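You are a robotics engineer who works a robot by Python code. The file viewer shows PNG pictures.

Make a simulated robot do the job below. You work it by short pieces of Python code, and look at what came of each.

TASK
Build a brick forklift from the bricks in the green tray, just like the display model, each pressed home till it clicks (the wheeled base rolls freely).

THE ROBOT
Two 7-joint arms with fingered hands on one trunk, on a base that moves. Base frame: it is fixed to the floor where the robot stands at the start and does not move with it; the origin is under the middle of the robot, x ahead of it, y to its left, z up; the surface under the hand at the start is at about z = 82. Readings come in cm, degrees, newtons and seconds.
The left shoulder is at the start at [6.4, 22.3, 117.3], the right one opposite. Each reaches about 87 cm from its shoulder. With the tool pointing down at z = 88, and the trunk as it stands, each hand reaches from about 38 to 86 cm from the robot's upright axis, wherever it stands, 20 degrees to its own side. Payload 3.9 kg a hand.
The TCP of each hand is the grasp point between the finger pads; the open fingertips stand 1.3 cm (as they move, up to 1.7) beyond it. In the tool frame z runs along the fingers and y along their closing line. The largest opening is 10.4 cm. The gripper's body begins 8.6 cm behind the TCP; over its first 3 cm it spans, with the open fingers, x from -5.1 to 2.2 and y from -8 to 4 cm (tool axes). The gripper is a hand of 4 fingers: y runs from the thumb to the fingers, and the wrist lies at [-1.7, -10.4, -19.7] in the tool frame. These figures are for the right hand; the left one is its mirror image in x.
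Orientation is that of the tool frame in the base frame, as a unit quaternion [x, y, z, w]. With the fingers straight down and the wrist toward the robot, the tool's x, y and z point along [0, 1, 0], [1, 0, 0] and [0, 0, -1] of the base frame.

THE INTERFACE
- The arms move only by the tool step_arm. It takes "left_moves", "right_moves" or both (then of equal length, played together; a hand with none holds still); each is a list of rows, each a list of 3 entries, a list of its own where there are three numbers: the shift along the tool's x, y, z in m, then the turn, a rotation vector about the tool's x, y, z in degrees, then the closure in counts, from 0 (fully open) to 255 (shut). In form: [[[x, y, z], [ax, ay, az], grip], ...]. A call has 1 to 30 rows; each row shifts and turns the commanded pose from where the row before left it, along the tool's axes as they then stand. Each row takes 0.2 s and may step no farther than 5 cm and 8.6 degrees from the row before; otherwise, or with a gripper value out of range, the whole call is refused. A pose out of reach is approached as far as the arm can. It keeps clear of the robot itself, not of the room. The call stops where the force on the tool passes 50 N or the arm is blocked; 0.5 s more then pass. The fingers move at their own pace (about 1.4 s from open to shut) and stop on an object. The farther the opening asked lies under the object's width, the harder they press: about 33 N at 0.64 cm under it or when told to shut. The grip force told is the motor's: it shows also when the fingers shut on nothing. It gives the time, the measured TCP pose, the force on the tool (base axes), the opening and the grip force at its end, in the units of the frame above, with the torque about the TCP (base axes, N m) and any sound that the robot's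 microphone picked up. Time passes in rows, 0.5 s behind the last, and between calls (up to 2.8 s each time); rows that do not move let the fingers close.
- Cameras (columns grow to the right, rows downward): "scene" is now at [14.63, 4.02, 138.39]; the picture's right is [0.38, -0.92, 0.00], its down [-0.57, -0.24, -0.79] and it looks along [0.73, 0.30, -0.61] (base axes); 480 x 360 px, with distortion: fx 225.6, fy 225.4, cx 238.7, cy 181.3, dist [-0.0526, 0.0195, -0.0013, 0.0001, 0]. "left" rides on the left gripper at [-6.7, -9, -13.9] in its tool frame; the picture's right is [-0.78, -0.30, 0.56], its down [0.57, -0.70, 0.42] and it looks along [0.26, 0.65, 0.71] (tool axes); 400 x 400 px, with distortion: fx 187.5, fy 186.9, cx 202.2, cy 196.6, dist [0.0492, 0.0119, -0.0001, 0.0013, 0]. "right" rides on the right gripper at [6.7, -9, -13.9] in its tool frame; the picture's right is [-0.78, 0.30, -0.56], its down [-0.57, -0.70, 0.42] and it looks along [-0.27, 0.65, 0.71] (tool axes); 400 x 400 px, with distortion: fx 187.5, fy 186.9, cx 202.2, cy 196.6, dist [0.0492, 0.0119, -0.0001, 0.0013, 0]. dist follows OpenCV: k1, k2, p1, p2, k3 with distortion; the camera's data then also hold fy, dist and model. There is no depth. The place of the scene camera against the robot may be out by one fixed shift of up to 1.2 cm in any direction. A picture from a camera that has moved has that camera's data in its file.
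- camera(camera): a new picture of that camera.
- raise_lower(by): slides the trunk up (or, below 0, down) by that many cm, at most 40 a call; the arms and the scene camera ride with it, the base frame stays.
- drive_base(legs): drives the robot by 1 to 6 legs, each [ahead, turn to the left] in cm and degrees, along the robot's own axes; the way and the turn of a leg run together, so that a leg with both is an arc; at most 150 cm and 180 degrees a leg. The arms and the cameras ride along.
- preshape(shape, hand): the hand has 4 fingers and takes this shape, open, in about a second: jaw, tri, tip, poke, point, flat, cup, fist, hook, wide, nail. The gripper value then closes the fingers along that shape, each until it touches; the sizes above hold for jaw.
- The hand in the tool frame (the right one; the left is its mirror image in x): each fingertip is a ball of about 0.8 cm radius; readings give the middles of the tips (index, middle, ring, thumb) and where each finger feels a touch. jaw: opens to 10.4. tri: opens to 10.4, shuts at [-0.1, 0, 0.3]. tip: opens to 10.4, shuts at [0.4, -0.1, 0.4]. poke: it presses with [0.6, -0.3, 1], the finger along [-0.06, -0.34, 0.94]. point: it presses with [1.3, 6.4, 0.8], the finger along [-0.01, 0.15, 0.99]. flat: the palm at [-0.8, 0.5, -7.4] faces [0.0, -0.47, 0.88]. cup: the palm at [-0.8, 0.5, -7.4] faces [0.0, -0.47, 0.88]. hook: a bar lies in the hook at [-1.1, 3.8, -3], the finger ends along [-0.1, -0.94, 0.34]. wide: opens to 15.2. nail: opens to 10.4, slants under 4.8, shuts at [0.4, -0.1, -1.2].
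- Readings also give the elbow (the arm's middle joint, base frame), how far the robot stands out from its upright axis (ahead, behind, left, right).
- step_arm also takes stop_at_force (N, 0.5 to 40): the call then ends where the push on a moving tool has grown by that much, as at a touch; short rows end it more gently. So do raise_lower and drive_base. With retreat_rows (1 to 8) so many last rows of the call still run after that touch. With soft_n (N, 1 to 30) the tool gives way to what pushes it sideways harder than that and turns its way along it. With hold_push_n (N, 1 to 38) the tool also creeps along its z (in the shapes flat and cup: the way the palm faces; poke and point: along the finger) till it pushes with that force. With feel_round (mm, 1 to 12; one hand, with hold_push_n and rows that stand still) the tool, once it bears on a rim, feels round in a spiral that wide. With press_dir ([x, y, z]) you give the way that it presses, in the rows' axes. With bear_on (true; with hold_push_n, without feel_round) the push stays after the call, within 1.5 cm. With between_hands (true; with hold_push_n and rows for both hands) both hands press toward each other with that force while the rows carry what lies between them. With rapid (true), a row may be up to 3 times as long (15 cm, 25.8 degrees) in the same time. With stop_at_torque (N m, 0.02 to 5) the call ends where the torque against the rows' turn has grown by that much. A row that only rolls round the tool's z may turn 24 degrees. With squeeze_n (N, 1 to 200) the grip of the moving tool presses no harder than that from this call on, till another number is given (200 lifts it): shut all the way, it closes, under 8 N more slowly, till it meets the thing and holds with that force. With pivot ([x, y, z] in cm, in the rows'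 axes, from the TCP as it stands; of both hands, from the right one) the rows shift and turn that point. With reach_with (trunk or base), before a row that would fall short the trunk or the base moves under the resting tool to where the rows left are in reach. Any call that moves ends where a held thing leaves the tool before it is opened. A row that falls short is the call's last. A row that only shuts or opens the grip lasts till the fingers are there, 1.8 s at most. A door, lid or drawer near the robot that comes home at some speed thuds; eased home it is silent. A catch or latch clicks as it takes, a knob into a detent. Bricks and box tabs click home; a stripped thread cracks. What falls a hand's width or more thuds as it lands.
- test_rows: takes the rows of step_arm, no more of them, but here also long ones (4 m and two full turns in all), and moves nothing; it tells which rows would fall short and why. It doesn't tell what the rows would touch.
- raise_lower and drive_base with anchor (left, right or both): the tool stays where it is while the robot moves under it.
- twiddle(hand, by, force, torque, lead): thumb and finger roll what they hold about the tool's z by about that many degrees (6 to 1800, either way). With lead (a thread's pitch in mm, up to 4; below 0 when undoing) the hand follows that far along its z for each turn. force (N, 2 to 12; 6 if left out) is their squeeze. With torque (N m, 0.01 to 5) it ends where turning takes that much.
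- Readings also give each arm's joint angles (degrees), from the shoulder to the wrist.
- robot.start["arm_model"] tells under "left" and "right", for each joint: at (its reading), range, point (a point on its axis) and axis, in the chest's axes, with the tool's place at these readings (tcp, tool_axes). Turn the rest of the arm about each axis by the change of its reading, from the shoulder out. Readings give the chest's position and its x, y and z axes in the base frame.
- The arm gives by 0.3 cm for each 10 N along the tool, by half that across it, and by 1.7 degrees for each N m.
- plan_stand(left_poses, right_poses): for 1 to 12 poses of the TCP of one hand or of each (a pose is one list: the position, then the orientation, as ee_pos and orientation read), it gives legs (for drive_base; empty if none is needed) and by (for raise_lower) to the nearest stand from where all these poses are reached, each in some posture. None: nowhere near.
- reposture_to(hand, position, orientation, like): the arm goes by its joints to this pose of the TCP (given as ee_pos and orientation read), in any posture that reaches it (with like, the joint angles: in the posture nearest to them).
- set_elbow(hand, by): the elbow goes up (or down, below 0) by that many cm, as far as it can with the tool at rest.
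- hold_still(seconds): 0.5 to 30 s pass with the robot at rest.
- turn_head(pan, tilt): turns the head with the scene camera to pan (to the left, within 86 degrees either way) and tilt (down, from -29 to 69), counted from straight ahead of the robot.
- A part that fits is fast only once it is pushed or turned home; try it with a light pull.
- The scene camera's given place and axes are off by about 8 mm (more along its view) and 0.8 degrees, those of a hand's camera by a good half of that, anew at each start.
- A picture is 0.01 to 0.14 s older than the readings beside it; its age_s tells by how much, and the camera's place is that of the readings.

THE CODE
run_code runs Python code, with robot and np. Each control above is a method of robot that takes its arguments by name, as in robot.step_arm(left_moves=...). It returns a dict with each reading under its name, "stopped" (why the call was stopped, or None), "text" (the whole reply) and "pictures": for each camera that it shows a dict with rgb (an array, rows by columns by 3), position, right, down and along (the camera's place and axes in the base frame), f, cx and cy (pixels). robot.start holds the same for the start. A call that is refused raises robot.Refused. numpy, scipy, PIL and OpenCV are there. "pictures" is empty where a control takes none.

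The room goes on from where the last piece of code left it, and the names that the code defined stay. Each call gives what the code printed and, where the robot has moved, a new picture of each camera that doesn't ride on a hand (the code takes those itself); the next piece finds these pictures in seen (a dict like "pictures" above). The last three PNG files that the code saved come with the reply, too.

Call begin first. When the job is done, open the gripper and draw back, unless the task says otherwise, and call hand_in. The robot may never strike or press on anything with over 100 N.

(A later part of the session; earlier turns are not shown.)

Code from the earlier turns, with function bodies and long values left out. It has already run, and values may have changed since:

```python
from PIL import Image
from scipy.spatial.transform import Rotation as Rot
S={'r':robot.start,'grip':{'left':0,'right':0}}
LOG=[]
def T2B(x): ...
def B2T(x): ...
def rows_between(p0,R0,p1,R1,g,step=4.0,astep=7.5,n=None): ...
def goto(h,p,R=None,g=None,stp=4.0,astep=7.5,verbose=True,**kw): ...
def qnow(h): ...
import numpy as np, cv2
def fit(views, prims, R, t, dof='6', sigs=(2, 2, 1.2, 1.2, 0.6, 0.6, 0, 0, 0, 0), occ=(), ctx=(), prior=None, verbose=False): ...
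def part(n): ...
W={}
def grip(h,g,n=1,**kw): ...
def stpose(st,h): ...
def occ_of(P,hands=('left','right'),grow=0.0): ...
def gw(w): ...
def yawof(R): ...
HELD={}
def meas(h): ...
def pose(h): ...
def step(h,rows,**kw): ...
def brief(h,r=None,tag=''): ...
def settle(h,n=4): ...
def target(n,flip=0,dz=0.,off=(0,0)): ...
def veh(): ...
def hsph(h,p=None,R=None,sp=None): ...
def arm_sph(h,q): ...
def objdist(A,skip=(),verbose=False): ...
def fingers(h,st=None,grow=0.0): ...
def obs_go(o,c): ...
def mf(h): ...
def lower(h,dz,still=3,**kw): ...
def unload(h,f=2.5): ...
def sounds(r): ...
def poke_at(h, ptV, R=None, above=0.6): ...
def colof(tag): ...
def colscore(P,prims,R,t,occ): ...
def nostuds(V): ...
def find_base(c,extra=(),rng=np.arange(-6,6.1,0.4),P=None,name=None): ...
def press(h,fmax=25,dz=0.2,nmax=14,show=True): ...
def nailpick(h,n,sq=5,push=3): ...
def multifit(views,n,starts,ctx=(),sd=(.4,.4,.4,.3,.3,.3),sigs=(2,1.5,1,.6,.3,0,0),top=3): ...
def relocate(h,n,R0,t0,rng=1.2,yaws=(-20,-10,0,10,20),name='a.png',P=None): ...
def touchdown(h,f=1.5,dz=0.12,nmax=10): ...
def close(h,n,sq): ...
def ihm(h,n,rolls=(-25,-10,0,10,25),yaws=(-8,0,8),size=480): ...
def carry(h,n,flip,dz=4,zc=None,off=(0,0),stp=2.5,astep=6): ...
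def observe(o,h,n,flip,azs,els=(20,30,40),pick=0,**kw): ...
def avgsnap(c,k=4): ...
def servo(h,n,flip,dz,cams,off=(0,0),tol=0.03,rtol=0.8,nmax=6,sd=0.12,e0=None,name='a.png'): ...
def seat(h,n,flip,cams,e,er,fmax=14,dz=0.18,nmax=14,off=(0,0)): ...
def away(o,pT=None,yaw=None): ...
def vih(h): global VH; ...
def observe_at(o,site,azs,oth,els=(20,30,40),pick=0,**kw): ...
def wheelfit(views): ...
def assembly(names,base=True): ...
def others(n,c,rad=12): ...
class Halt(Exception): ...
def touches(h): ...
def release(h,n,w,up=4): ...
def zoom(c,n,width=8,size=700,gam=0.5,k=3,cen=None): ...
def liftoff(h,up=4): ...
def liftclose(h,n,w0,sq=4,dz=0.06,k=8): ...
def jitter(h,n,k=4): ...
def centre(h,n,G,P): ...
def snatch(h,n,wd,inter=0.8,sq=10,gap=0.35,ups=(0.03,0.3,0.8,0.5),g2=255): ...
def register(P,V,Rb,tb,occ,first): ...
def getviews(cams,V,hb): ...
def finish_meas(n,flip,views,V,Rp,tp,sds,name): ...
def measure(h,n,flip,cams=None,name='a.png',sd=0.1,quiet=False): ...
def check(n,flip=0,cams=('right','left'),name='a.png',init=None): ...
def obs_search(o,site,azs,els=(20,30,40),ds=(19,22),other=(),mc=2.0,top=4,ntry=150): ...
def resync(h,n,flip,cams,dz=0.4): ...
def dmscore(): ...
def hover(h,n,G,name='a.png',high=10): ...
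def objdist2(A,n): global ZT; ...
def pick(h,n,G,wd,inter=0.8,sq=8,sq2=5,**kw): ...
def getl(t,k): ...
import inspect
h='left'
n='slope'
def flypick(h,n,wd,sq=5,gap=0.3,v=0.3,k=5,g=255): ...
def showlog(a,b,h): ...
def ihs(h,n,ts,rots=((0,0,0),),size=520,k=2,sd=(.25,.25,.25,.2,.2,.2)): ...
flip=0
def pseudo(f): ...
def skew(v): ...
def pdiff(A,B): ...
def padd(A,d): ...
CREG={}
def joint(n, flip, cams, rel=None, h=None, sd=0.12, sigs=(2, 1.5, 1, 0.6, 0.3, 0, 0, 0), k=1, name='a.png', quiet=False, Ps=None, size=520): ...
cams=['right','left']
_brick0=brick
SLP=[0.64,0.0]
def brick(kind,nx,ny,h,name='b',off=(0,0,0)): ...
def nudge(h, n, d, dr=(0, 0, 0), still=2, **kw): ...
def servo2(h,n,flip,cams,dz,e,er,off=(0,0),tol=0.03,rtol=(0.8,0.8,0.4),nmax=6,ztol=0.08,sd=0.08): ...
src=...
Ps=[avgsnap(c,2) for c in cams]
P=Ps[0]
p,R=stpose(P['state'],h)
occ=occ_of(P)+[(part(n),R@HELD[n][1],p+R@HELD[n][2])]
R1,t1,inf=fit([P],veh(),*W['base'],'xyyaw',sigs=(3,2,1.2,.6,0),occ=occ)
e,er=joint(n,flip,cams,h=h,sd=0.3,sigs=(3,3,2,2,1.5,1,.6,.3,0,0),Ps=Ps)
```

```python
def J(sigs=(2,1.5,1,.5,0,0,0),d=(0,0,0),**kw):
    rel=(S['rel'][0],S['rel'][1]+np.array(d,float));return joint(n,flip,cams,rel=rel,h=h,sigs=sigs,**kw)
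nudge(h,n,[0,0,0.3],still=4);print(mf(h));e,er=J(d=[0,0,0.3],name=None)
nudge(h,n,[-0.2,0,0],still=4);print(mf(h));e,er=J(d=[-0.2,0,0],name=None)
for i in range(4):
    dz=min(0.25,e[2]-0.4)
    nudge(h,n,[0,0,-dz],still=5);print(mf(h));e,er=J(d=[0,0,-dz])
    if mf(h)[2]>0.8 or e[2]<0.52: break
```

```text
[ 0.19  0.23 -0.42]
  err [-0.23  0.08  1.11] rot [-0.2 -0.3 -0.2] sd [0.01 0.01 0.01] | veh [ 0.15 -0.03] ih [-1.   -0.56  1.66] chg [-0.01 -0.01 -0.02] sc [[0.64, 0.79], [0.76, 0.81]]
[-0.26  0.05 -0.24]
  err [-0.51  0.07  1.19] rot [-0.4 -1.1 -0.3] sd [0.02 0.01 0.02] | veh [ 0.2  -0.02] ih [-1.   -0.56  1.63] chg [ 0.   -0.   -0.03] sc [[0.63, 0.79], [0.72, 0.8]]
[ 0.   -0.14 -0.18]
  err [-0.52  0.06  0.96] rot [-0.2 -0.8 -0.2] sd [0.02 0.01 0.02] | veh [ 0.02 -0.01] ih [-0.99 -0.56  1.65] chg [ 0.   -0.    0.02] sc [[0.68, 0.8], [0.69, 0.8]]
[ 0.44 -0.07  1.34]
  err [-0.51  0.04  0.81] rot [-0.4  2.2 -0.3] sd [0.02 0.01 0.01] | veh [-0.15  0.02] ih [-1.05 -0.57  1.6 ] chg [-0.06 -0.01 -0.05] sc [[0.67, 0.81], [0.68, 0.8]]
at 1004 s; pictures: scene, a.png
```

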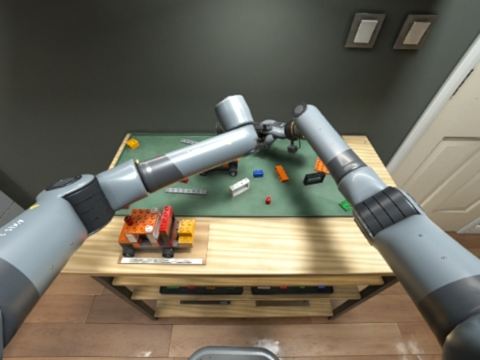

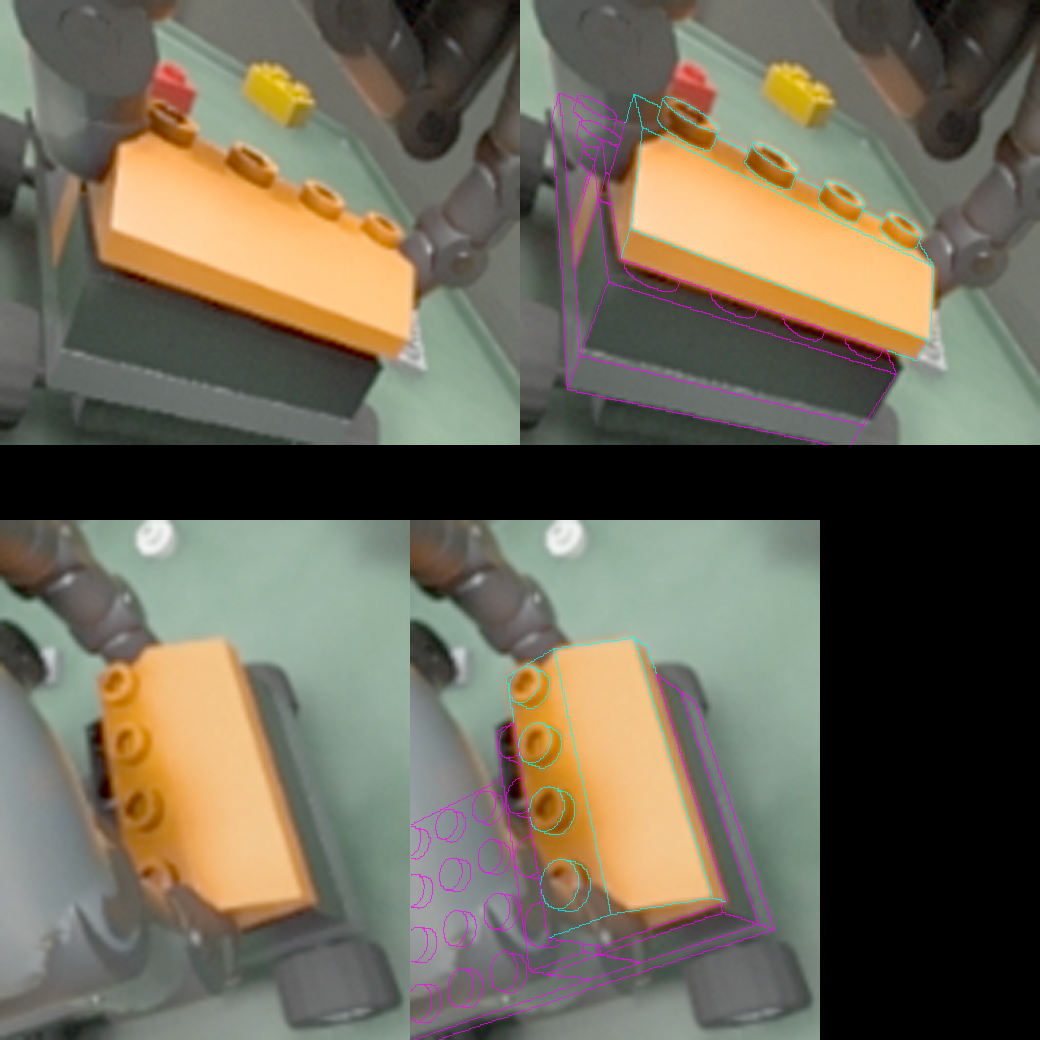

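```python
z1=zoom('right',n,width=9,size=800,gam=0.5,k=4)
nudge(h,n,[0,0,0.3],still=3)
site=target(n)[1]+[0,0,0.5];oth=[np.r_[hsph(h),arm_sph(h,qnow(h))]]
O=obs_search('right',site,(-175,-160,-145),(10,18,26),ds=(16,19,22),other=oth,mc=1.6,top=6,ntry=300)
Image.fromarray(z1).save('a.png')
```

```text
[87.2 -5.9 88.9] (-145, 18, 16, 0.6, 0) hand 3.8 obj 4.3 [ 23.   6. -18.  81.  11. -17.  10.] 29
[87.  -5.4 88.4] (-145, 10, 16, 0.4, -0.2) hand 2.6 obj 3.0 [ 25.  12. -24.  82.  13. -18.  -4.] 35
[86.6 -9.  87. ] (-145, 10, 16, 0.5, -0.45) hand 3.2 obj 3.0 [ 22.   9. -22.  81. -11. -25.  16.] 32
[87.2 -5.4 91.2] (-145, 10, 16, 0.6, 0) hand 3.1 obj 3.0 [ 21.   8. -19.  84.  28.  -7. -17.] 31
[87.1 -6.  88.7] (-145, 10, 16, 0.6, 0) hand 5.3 obj 3.0 [ 20.   4. -15.  81.  26.  -8.  -6.] 27
[86.5 -5.4 86.1] (-145, 10, 16, 0.4, -0.2) hand 4.4 obj 2.1 [ 24.  11. -23.  80.  18. -19.   5.] 34
at 1005 s; pictures: scene, a.png
```

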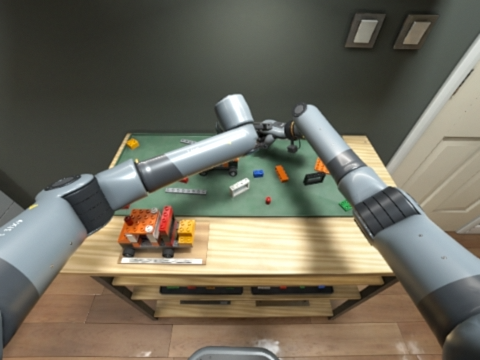

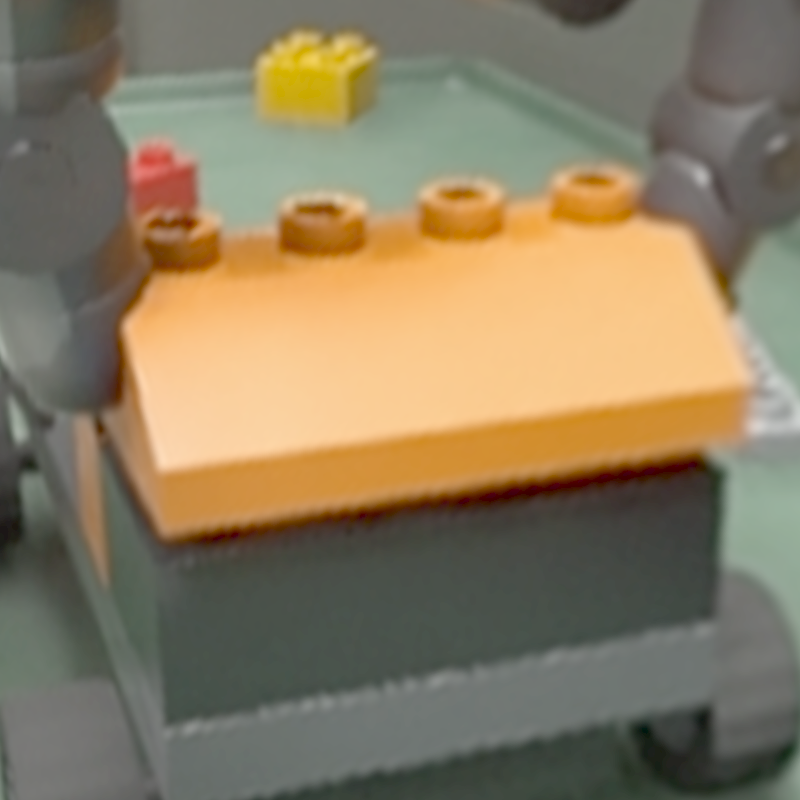

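```python
c=O[0];p,R=c[1],c[2]
goto('right',pose('right')[0]+T2B([0,-3,4]),verbose=False,stop_at_force=4)
goto('right',p+T2B([0,-4,2]),R,verbose=False,stop_at_force=4);goto('right',p,R,verbose=False,stop_at_force=4);settle('right',3);CREG.clear()
Ps=[avgsnap(c,3) for c in cams]
P=Ps[0];p,R=stpose(P['state'],h);occ=occ_of(P)+[(part(n),R@HELD[n][1],p+R@HELD[n][2])]
R1,t1,inf=fit([P],veh(),*W['base'],'xyyaw',sigs=(3,2,1.2,.6,0),occ=occ);print(B2T(t1),yawof(R1),inf['sc']);W['base']=(R1,t1)
e,er=joint(n,flip,cams,h=h,sd=0.3,sigs=(3,3,2,2,1.5,1,.6,.3,0,0),Ps=Ps,size=640)
Image.fromarray(zoom('right',n,width=9,size=800,gam=0.5,k=4)).save('b.png')
```

```text
[81.99  6.83 85.68] 91.555933959873 [0.66]
  err [-0.19  0.07  0.69] rot [-1.5 -1.  -0.2] sd [0.01 0.02 0.01] | veh [ 0.05 -0.11] ih [-0.94 -0.5   1.73] chg [0.11 0.07 0.14] sc [[0.72, 0.78], [0.73, 0.81]]
at 1012 s; pictures: scene, a.png, b.png
```

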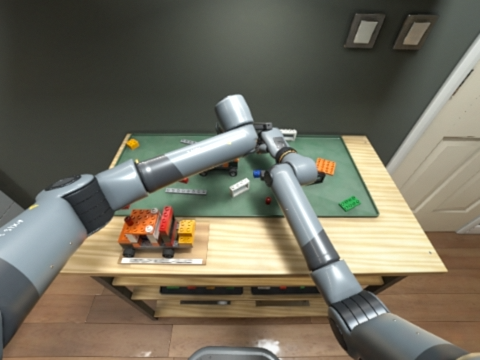

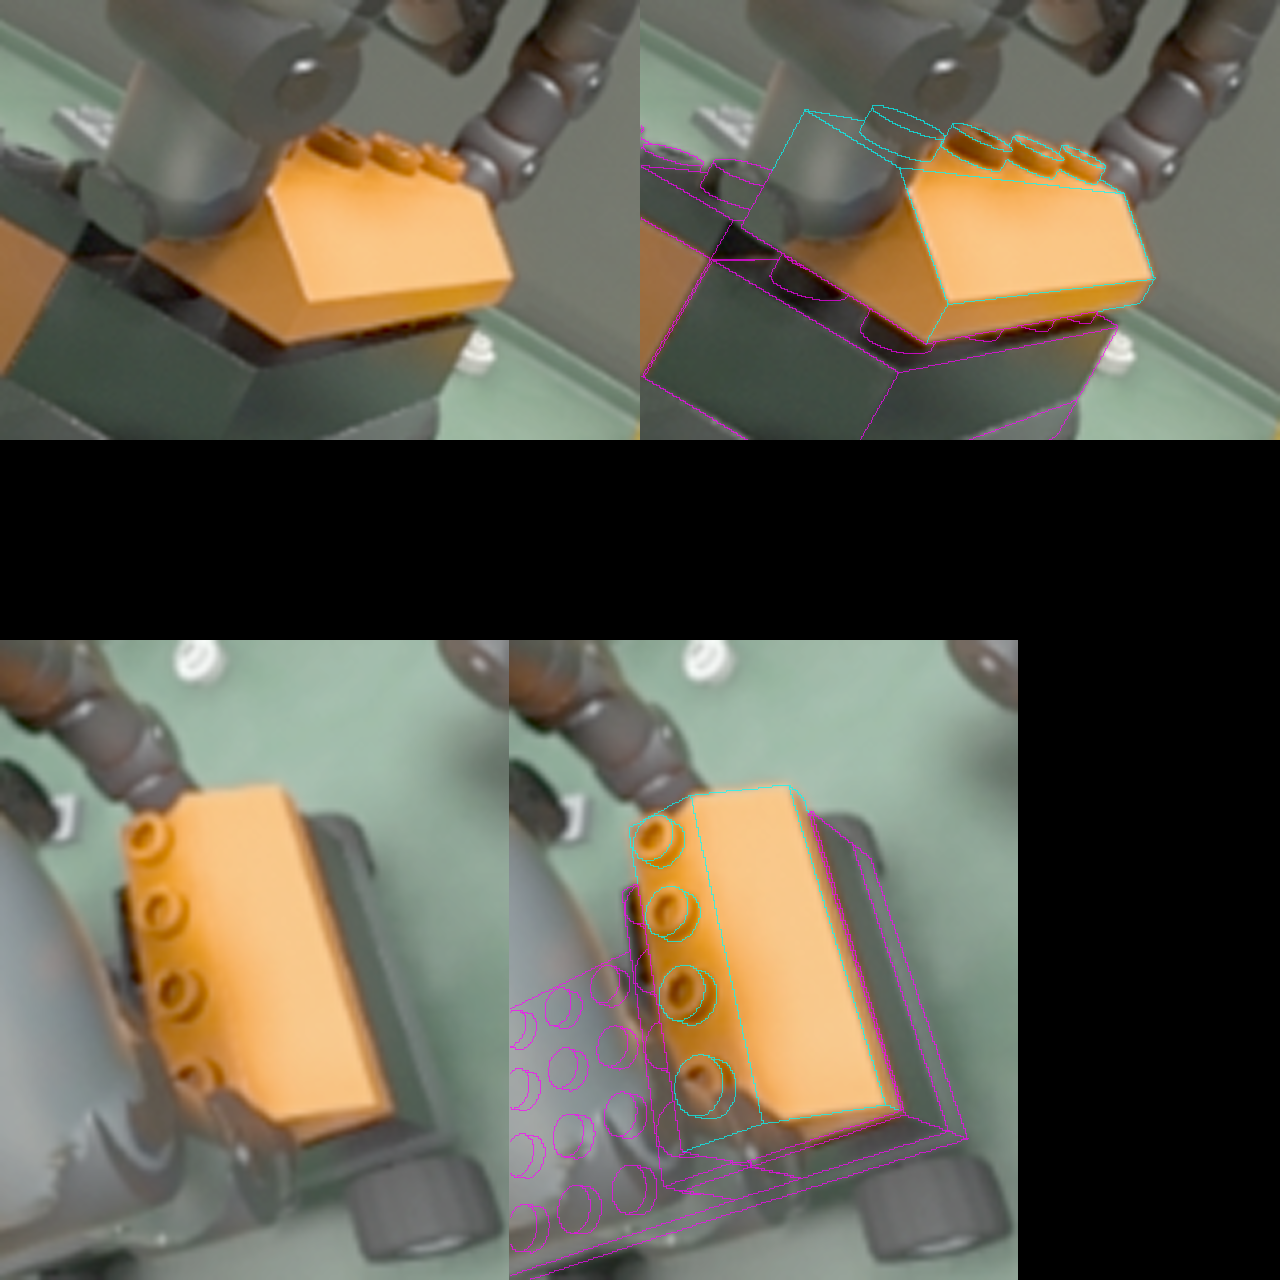

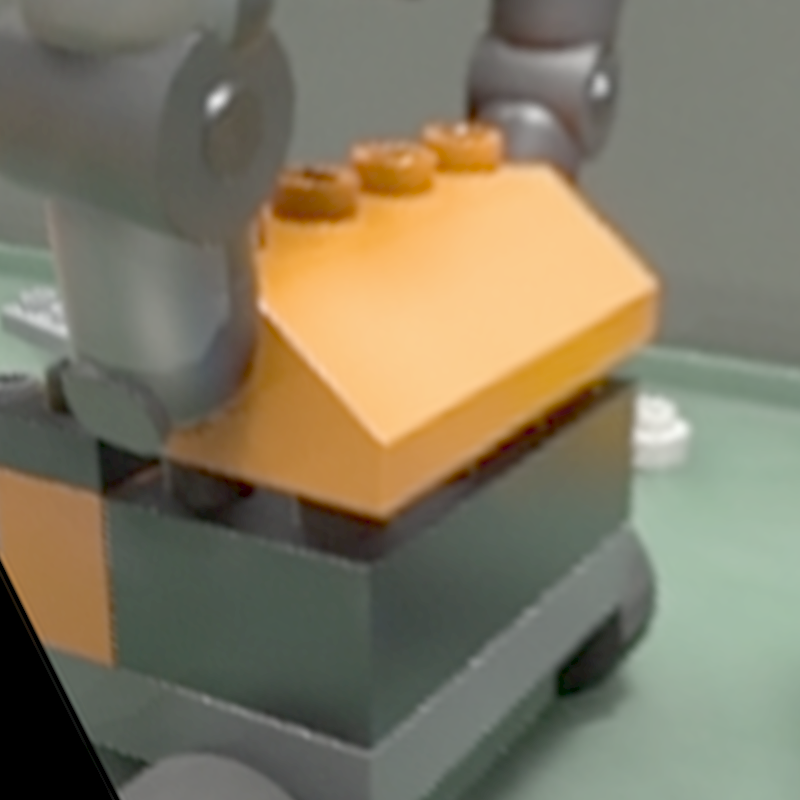

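```python
e,er=servo2(h,n,flip,cams,0.55,e,er,off=(-0.03,0),tol=0.03,nmax=6)
```

```text
err [ 0.   -0.04  0.53] rot [-0.4 -0.6 -0.3] sd [0.01 0.02 0.01] | veh [-0.02  0.03] ih [-0.95 -0.52  1.7 ] chg [-0.01 -0.02 -0.03] sc [[0.72, 0.79], [0.74, 0.8]]
  err [-0.01  0.01  0.53] rot [-0.2 -0.5 -0.9] sd [0.01 0.02 0.01] | veh [0.03 0.02] ih [-0.89 -0.52  1.68] chg [ 0.06 -0.   -0.02] sc [[0.7, 0.8], [0.75, 0.81]]
  err [-0.09  0.04  0.6 ] rot [-0.3 -0.4  0.1] sd [0.01 0.02 0.01] | veh [ 0.03 -0.02] ih [-0.93 -0.52  1.71] chg [-0.04  0.01  0.03] sc [[0.71, 0.8], [0.73, 0.81]]
  err [-0.1   0.    0.56] rot [-0.4 -0.   0.1] sd [0.01 0.02 0.01] | veh [-0.  0.] ih [-0.94 -0.52  1.71] chg [-0.01 -0.    0.01] sc [[0.7, 0.8], [0.73, 0.81]]
  err [-0.01 -0.04  0.53] rot [-0.4 -0.1  0.2] sd [0.01 0.02 0.01] | veh [0.01 0.01] ih [-0.95 -0.53  1.69] chg [-0.01 -0.01 -0.02] sc [[0.71, 0.8], [0.74, 0.81]]
  err [-0.02 -0.03  0.53] rot [-0.4 -0.1  0.2] sd [0.01 0.02 0.01] | veh [ 0.02 -0.01] ih [-0.96 -0.53  1.67] chg [-0.01 -0.01 -0.02] sc [[0.71, 0.8], [0.74, 0.81]]
at 1018 s; pictures: scene, a.png
```

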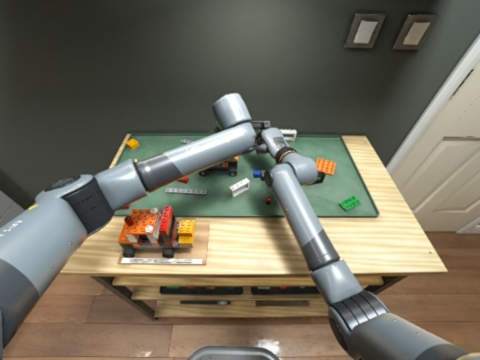

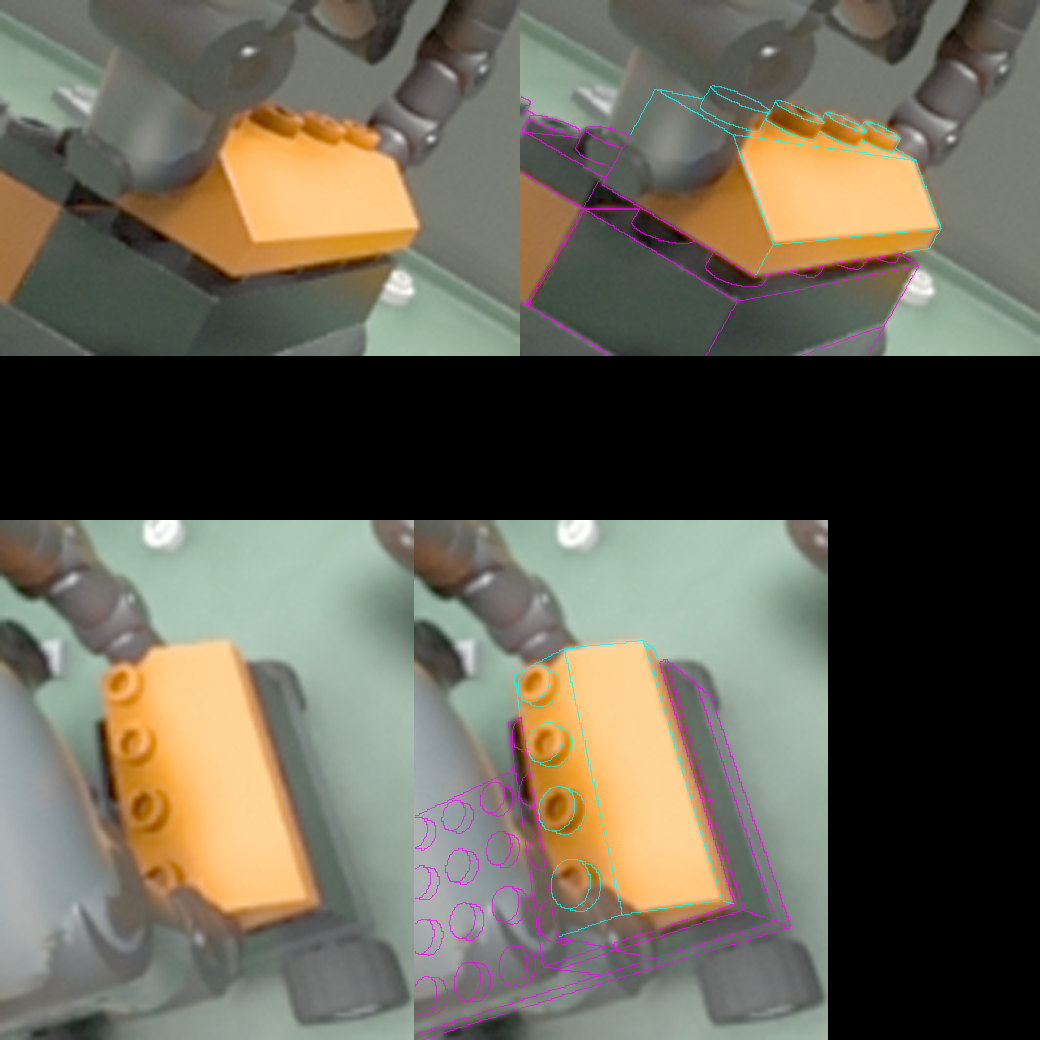

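```python
def down(k=3,dz=0.14,fstop=5,d0=(0,0),sd=0.1):
    for i in range(k):
        r=nudge(h,n,[d0[0]*(i==0),d0[1]*(i==0),-dz],still=4);F=W['base'][0].T@T2B(mf(h))
        print(' F',F.round(1),'w',r[h+'_gripper_width'],'touch z',[t[2] for t in touches(h)],r.get('heard',''),end='')
        e,er=J(d=[0,0,-dz*(F[2]<1)],sigs=(1.5,1,.5,0,0,0),sd=sd)
        if F[2]>fstop or r.get('heard') or r['stopped']: break
    return e,er
e,er=down(3,0.14,3,d0=(0.01,0.02))
```

```text
F [ 0.2 -0.3  0.6] w 5.17 touch z [0.4, 0.29]   err [-0.04 -0.02  0.43] rot [-0.5  0.5  0. ] sd [0.01 0.02 0.01] | veh [ 0.01 -0.01] ih [-0.96 -0.5   1.7 ] chg [0.   0.04 0.03] sc [[0.72, 0.79], [0.72, 0.81]]
 F [-0.3 -0.2  2.5] w 5.17 touch z [0.37, 0.29]   err [-0.04  0.02  0.42] rot [-0.6  1.6 -0.5] sd [0.01 0.02 0.01] | veh [-0.03 -0.01] ih [-0.96 -0.53  1.66] chg [-0.   -0.03 -0.04] sc [[0.71, 0.8], [0.74, 0.81]]
 F [-0.1 -0.   3.5] w 5.17 touch z [0.38, 0.36]   err [-0.03  0.    0.42] rot [-0.9  2.  -0.5] sd [0.01 0.02 0.01] | veh [-0.03  0.02] ih [-0.97 -0.53  1.64] chg [-0.    0.   -0.02] sc [[0.71, 0.79], [0.75, 0.81]]
at 1021 s; pictures: scene, a.png
```

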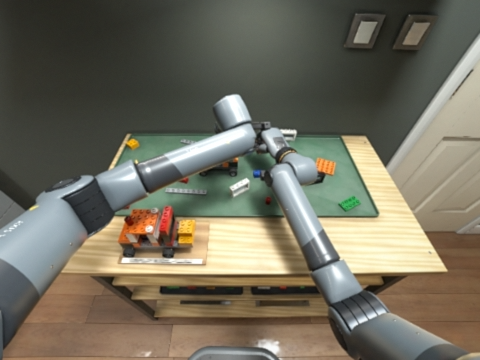

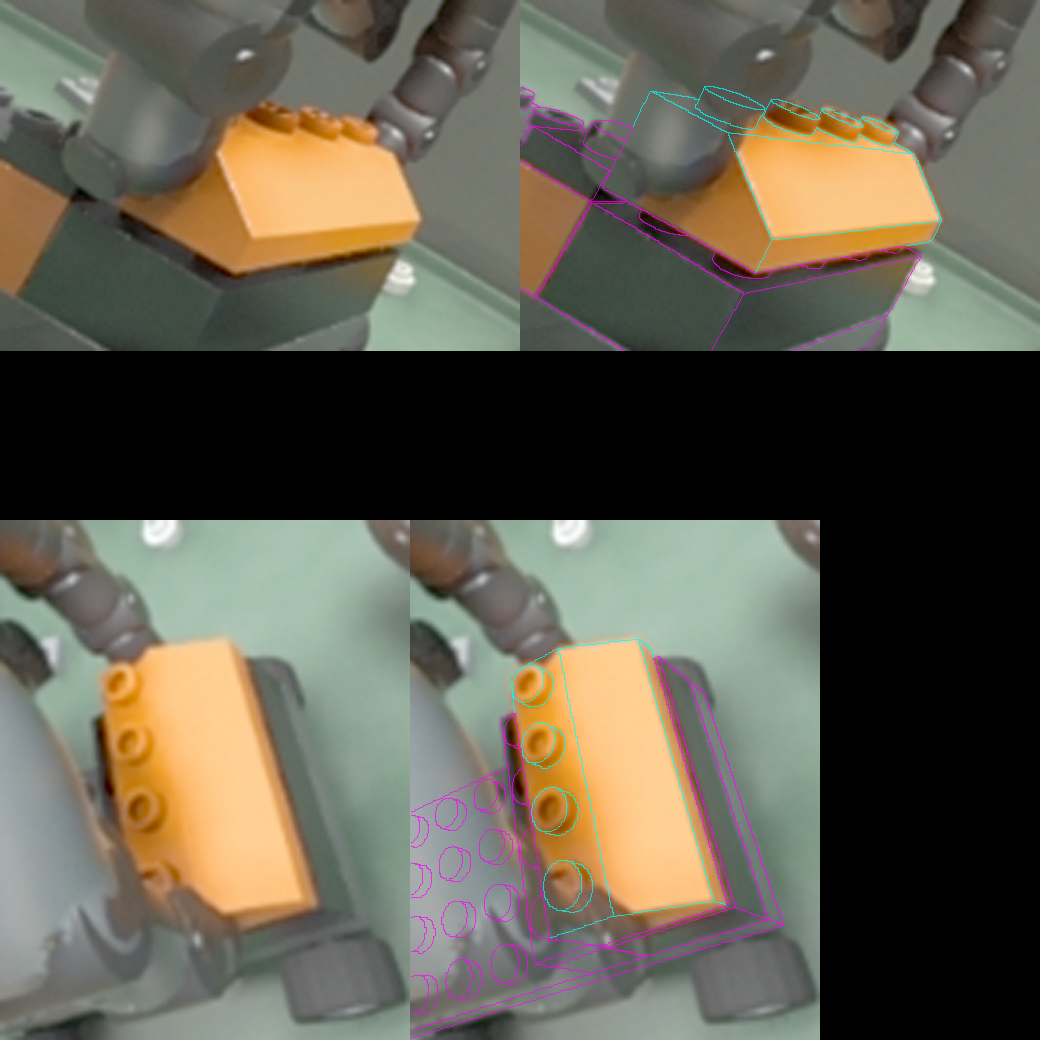

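```python
nudge(h,n,[0,0,0.3],still=4);print(mf(h));e,er=J(name=None)
nudge(h,n,[0.12,-e[1]*0.8,0.5-e[2]],[-er[0]*0.7,0,-er[2]*0.8],still=4);print(mf(h));e,er=J(name=None)
e,er=down(3,0.12,2.5)
```

```text
[-0.   -0.2   0.23]
  err [-0.03  0.02  0.43] rot [-0.7  1.9 -0.5] sd [0.01 0.02 0.01] | veh [-0.    0.03] ih [-0.98 -0.54  1.68] chg [-0.01 -0.01  0.04] sc [[0.72, 0.8], [0.73, 0.81]]
[ 0.48  0.53 -0.44]
  err [-0.01 -0.03  0.45] rot [0.4 0.2 0.2] sd [0.01 0.02 0.01] | veh [0.13 0.06] ih [-0.95 -0.52  1.7 ] chg [0.03 0.01 0.03] sc [[0.71, 0.79], [0.73, 0.81]]
 F [-0.5  0.2  1.1] w 5.2 touch z [0.42, 0.29]   err [-0.02 -0.03  0.44] rot [ 0.  1. -0.] sd [0.01 0.02 0.01] | veh [ 0.01 -0.05] ih [-0.96 -0.52  1.68] chg [-0.01  0.   -0.02] sc [[0.73, 0.8], [0.73, 0.81]]
 F [-0.1  0.5  2.1] w 5.2 touch z [0.31, 0.38]   err [-0.02 -0.02  0.44] rot [-0.2  1.3 -0.2] sd [0.01 0.02 0.01] | veh [-0.    0.01] ih [-0.96 -0.52  1.66] chg [-0.    0.   -0.02] sc [[0.72, 0.79], [0.73, 0.81]]
 F [-0.1 -0.1  3.7] w 5.2 touch z [0.4, 0.3]   err [-0.01 -0.03  0.41] rot [-0.6  1.9 -0.5] sd [0.01 0.02 0.01] | veh [-0.06 -0.02] ih [-0.97 -0.52  1.63] chg [-0.01 -0.   -0.03] sc [[0.72, 0.79], [0.74, 0.81]]
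at 1027 s; pictures: scene, a.png
```

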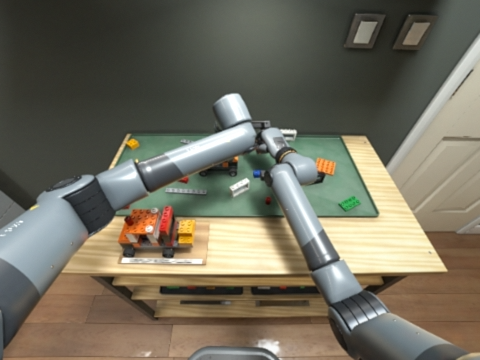

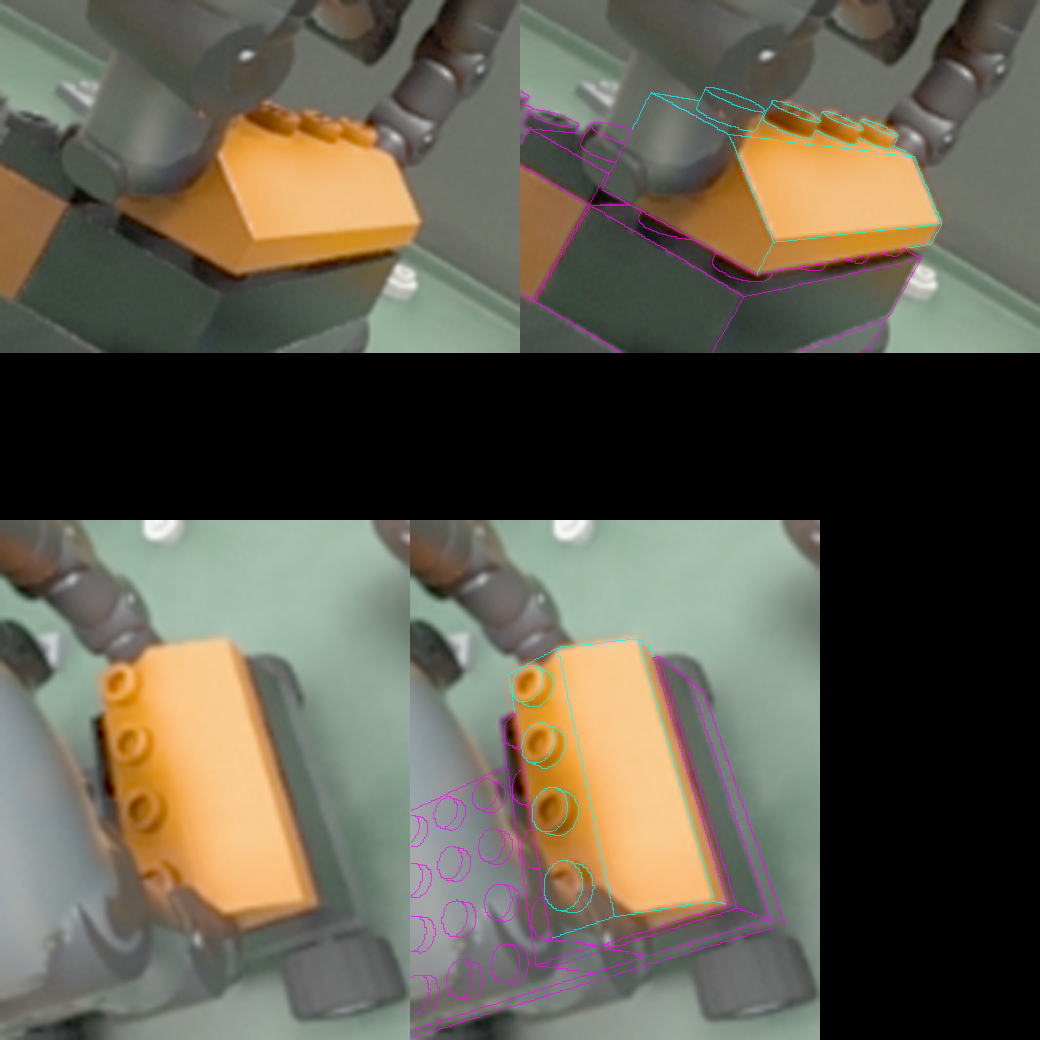

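```python
def slide(ds,stop=0.37):
    for d in ds:
        dr=(0,0,d[3]) if len(d)>3 else (0,0,0)
        r=nudge(h,n,d[:3],dr,still=4);F=W['base'][0].T@T2B(mf(h))
        print(d,' F',F.round(1),'w',r[h+'_gripper_width'],r.get('heard',''),end='')
        e,er=J(sigs=(1.2,.6,0,0,0),sd=0.1)
        if e[2]<stop or r.get('heard') or r['stopped']: break
    return e,er
e,er=slide([(0,0.08,0.12),(0,0.08,0),(0,0.06,0),(0,-0.12,0),(0,-0.1,0),(0,-0.08,0),(0,-0.08,0)])
```

```text
(0, 0.08, 0.12)  F [-0.  -1.8  2.7] w 5.18   err [ 0.02 -0.03  0.41] rot [-0.6  2.  -0.3] sd [0.01 0.02 0.01] | veh [0.04 0.06] ih [-0.98 -0.5   1.62] chg [-0.01  0.02 -0.  ] sc [[0.72, 0.8], [0.73, 0.81]]
(0, 0.08, 0)  F [ 0.1 -2.4  2.9] w 5.22   err [ 0.01 -0.    0.42] rot [-0.7  2.2 -0.3] sd [0.01 0.02 0.01] | veh [0. 0.] ih [-0.98 -0.47  1.63] chg [-0.    0.03  0.01] sc [[0.72, 0.8], [0.74, 0.81]]
(0, 0.06, 0)  F [ 0.2 -2.5  2.9] w 5.24   err [0.   0.01 0.42] rot [-0.6  2.4 -0.4] sd [0.01 0.02 0.01] | veh [0.02 0.04] ih [-0.99 -0.43  1.64] chg [-0.01  0.04  0.  ] sc [[0.71, 0.79], [0.74, 0.81]]
(0, -0.12, 0)  F [-0.4 -0.8  2.8] w 5.24   err [-0.01  0.02  0.43] rot [-0.7  2.1 -0.4] sd [0.01 0.02 0.01] | veh [ 0.01 -0.02] ih [-0.98 -0.44  1.65] chg [ 0.01 -0.01  0.01] sc [[0.72, 0.8], [0.74, 0.81]]
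(0, -0.1, 0)  F [-0.1  1.1  1.2] w 5.25   err [-0.01  0.01  0.42] rot [-0.6  2.2 -0.4] sd [0.01 0.02 0.01] | veh [-0.02 -0.  ] ih [-0.97 -0.49  1.67] chg [ 0.   -0.05  0.02] sc [[0.72, 0.79], [0.74, 0.81]]
(0, -0.08, 0)  F [-0.1  1.4  1.8] w 5.24   err [-0.01 -0.    0.4 ] rot [-0.5  1.8 -0.6] sd [0.01 0.02 0.01] | veh [-0.07  0.13] ih [-0.97 -0.54  1.65] chg [ 0.01 -0.05 -0.02] sc [[0.72, 0.79], [0.74, 0.81]]
(0, -0.08, 0)  F [0.2 2.1 2.3] w 5.3   err [-0.02 -0.01  0.41] rot [-0.5  2.  -0.6] sd [0.01 0.02 0.01] | veh [ 0.   -0.02] ih [-0.97 -0.57  1.64] chg [ 0.   -0.03 -0.01] sc [[0.73, 0.78], [0.73, 0.8]]
at 1035 s; pictures: scene, a.png
```

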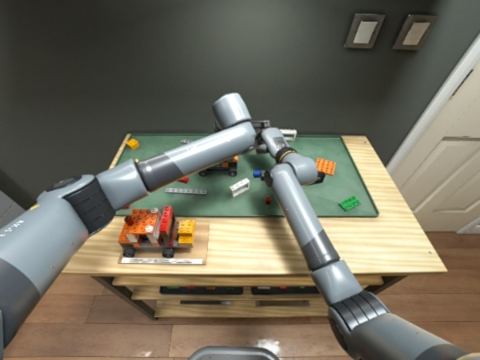

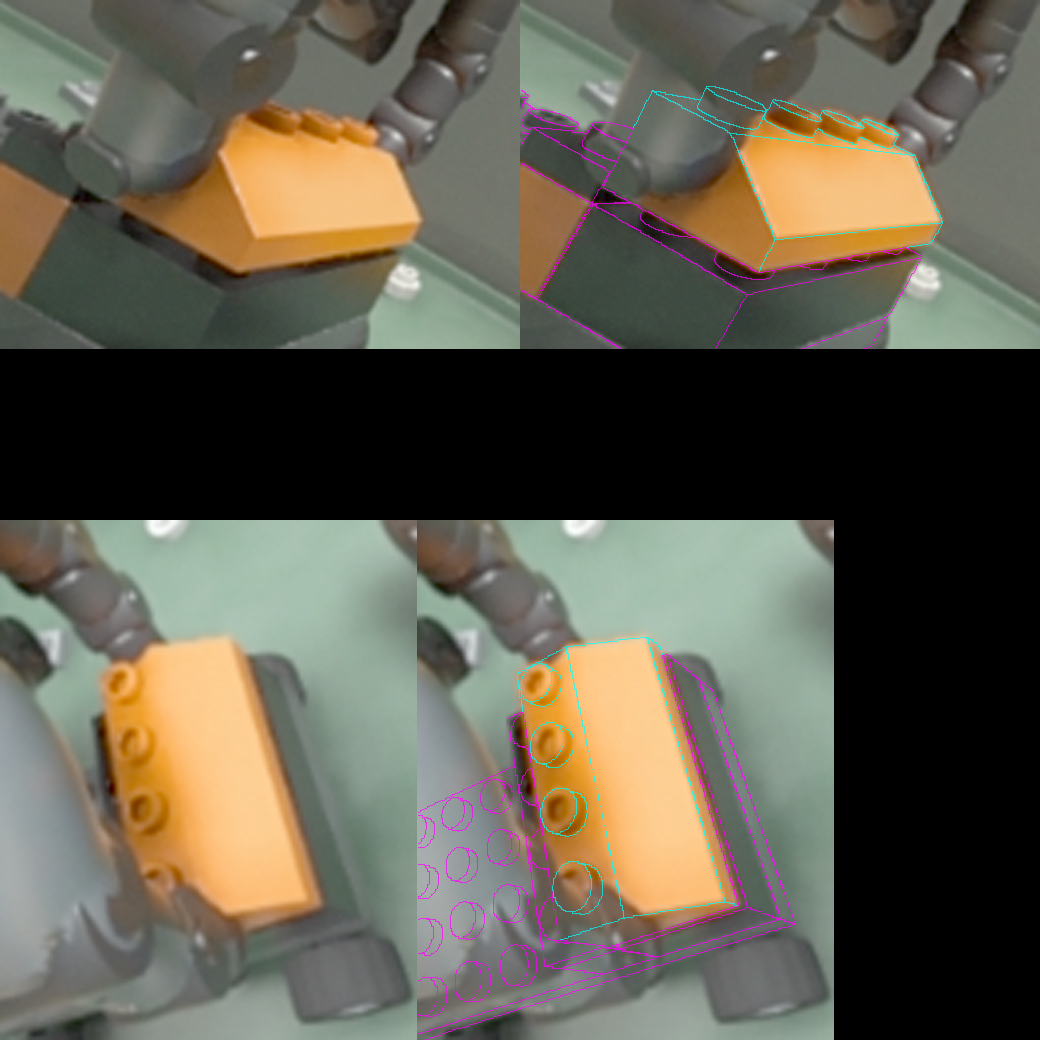

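```python
nudge(h,n,[0,0.16,0],still=2);grip(h,255,squeeze_n=12);settle(h,3);brief(h)
e,er=down(6,0.2,10)
```

```text
T [82.53  3.26 89.51] F [-1.2 -0.3  2.2] M [-0.02 -0.02  0.03] w 5.03 gf 12.2 tips [[-0.89, 2.91, 0.44], [1.14, -0.21, -5.68], [0.19, -3.82, 0.24]] {'mean force': [-1.04, -0.18, 1.97], 'touch': [[-0.92, 2.65, 0.48], None, None, [0.21, -3.73, 0.32]]} 
 F [0.  0.8 3.4] w 5.01 touch z [0.37, 0.34]   err [-0.01 -0.02  0.4 ] rot [-0.4  2.2 -0.5] sd [0.01 0.02 0.01] | veh [-0.02  0.02] ih [-0.98 -0.55  1.59] chg [-0.01  0.02 -0.05] sc [[0.72, 0.79], [0.75, 0.81]]
 F [0.3 0.8 6. ] w 5.01 touch z [0.44, 0.34]   err [-0.02 -0.01  0.38] rot [-0.5  2.5 -0.5] sd [0.01 0.02 0.01] | veh [-0.03 -0.  ] ih [-0.98 -0.56  1.56] chg [-0.   -0.01 -0.03] sc [[0.72, 0.79], [0.74, 0.81]]
 F [0.  1.2 8.5] w 5.01 touch z [0.45, 0.31]   err [-0.02  0.    0.38] rot [-0.7  2.6 -0.6] sd [0.01 0.02 0.01] | veh [ 0.05 -0.12] ih [-0.97 -0.55  1.54] chg [ 0.    0.   -0.03] sc [[0.72, 0.79], [0.74, 0.82]]
 F [ 0.5  0.8 10.3] w 5.01 touch z [0.43, 0.19]   err [ 0.   -0.01  0.38] rot [-0.9  2.7 -0.5] sd [0.01 0.02 0.01] | veh [0.01 0.04] ih [-0.97 -0.55  1.51] chg [ 0.01  0.   -0.03] sc [[0.72, 0.8], [0.75, 0.82]]
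at 1041 s; pictures: scene, a.png
```

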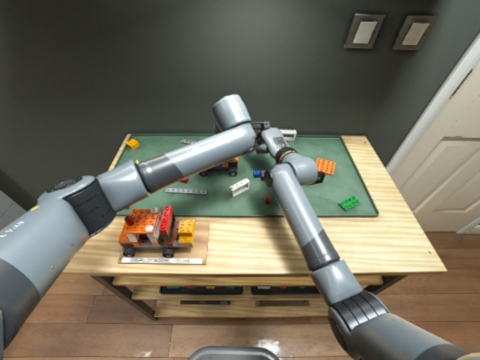

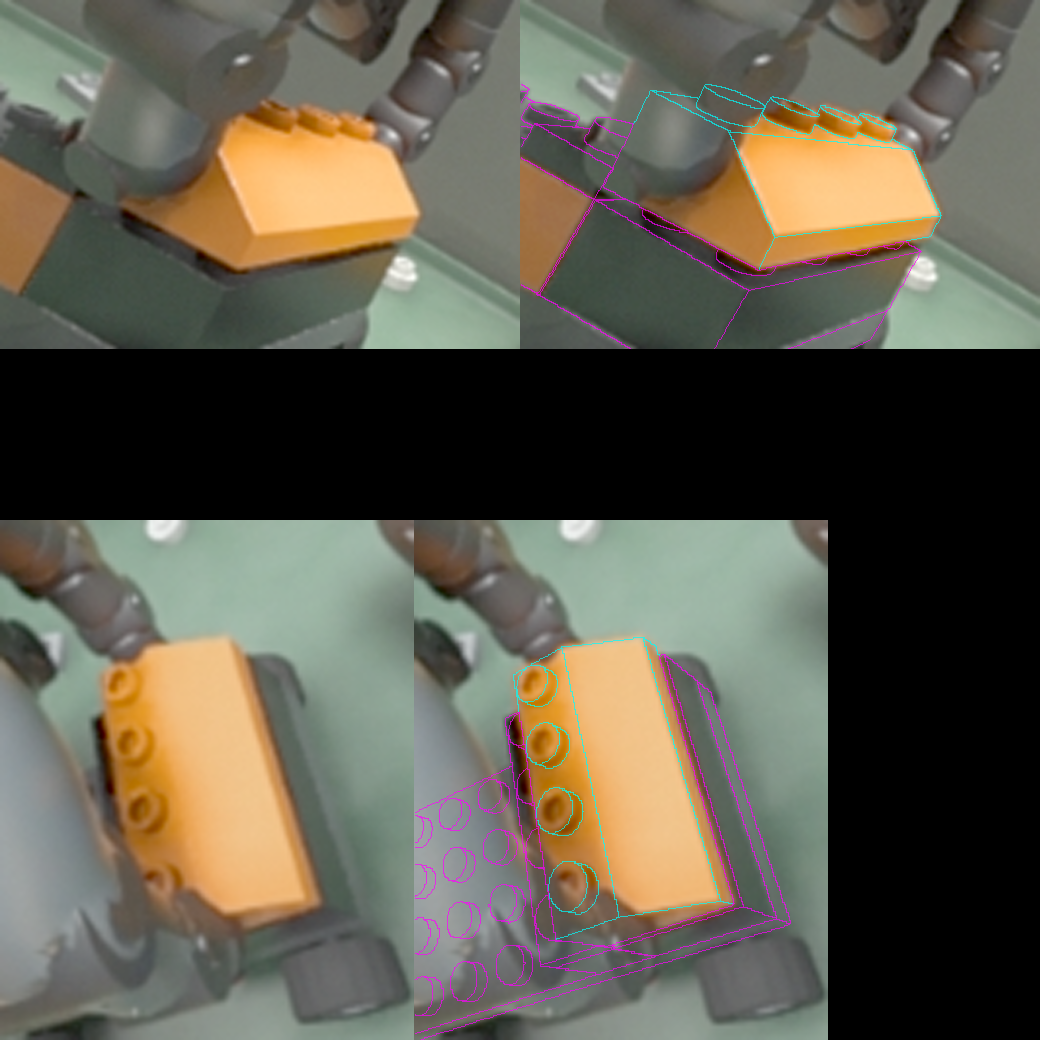

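```python
for i in range(6):
    e,er=down(1,0.22,30)
    if S['r'].get('heard') or HELD[n][2][2]<1.15 or mf(h)[2]>24 or np.abs(e[:2]).max()>0.15 or abs(er[1])>6: break
```

```text
F [ 0.3  0.9 11.3] w 5.02 touch z [0.4, 0.36]   err [ 0.01 -0.01  0.39] rot [-1.2  3.  -0.6] sd [0.01 0.02 0.01] | veh [0.03 0.  ] ih [-0.95 -0.54  1.36] chg [ 0.02  0.01 -0.15] sc [[0.72, 0.8], [0.75, 0.82]]
 F [ 0.2  0.7 11.3] w 5.01 touch z [0.38, 0.32]   err [-0.01 -0.    0.38] rot [-1.1  3.3 -0.6] sd [0.01 0.02 0.01] | veh [-0.05 -0.02] ih [-0.94 -0.54  1.17] chg [ 0.01  0.   -0.19] sc [[0.73, 0.79], [0.76, 0.82]]
 F [-0.   0.4  9.4] w 5.1 touch z [0.46, 0.26]   err [-0.   -0.02  0.38] rot [-1.1  3.5 -0.7] sd [0.01 0.02 0.01] | veh [-0.04 -0.  ] ih [-0.98 -0.52  0.73] chg [-0.04  0.02 -0.44] sc [[0.72, 0.78], [0.76, 0.8]]
at 1044 s; pictures: scene, a.png
```

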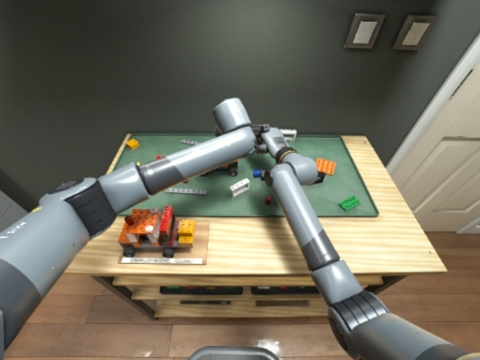

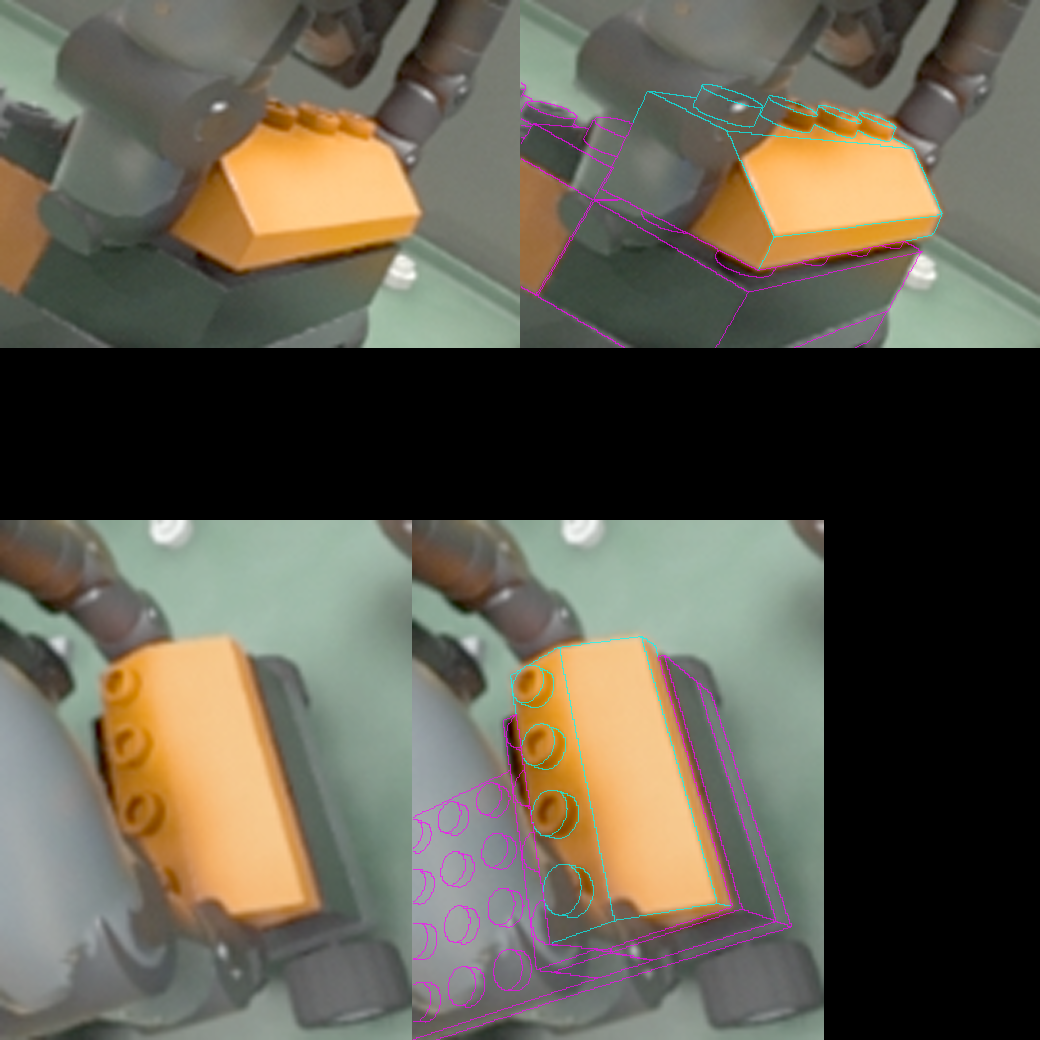

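```python
unload(h,1.5)
k0=len(LOG);r=grip(h,gw(7.4));settle(h,4);brief(h,tag='opened');print([getl(t,'heard') for t in LOG[k0:]])
HELD.pop(n)
e,er=joint(n,flip,cams,rel=S['rel'],sigs=(2,1.5,1,.5,0,0))
```

```text
T [82.56  3.25 88.62] F [1.2 0.3 2.2] M [-0.02 -0.05  0.02] w 5.12 gf 12.2 tips [[-0.89, 2.91, 0.44], [1.14, -0.21, -5.68], [0.23, -3.76, 0.29]] {'mean force': [0.72, 0.52, 1.58], 'touch': [[-0.87, 2.8, 0.35], None, None, [0.0, -3.49, 0.31]]} 
opened T [82.44  3.2  88.49] F [-0.4 -0.1 -0.5] M [ 0.02 -0.03  0.01] w 7.47 gf 0.0 tips [[-1.04, 4.38, 0.42], [1.08, -0.37, -4.54], [0.01, -4.58, 0.28]] {'mean force': [0.29, -0.36, 0.31]} 
[None, None]
  err [ 0.   -0.04  0.36] rot [-1.1  3.8 -0.7] sd [0.01 0.02 0.01] | veh [-0.02  0.05] ih  chg  sc [[0.68, 0.73], [0.72, 0.77]]
at 1049 s; pictures: scene, a.png
```

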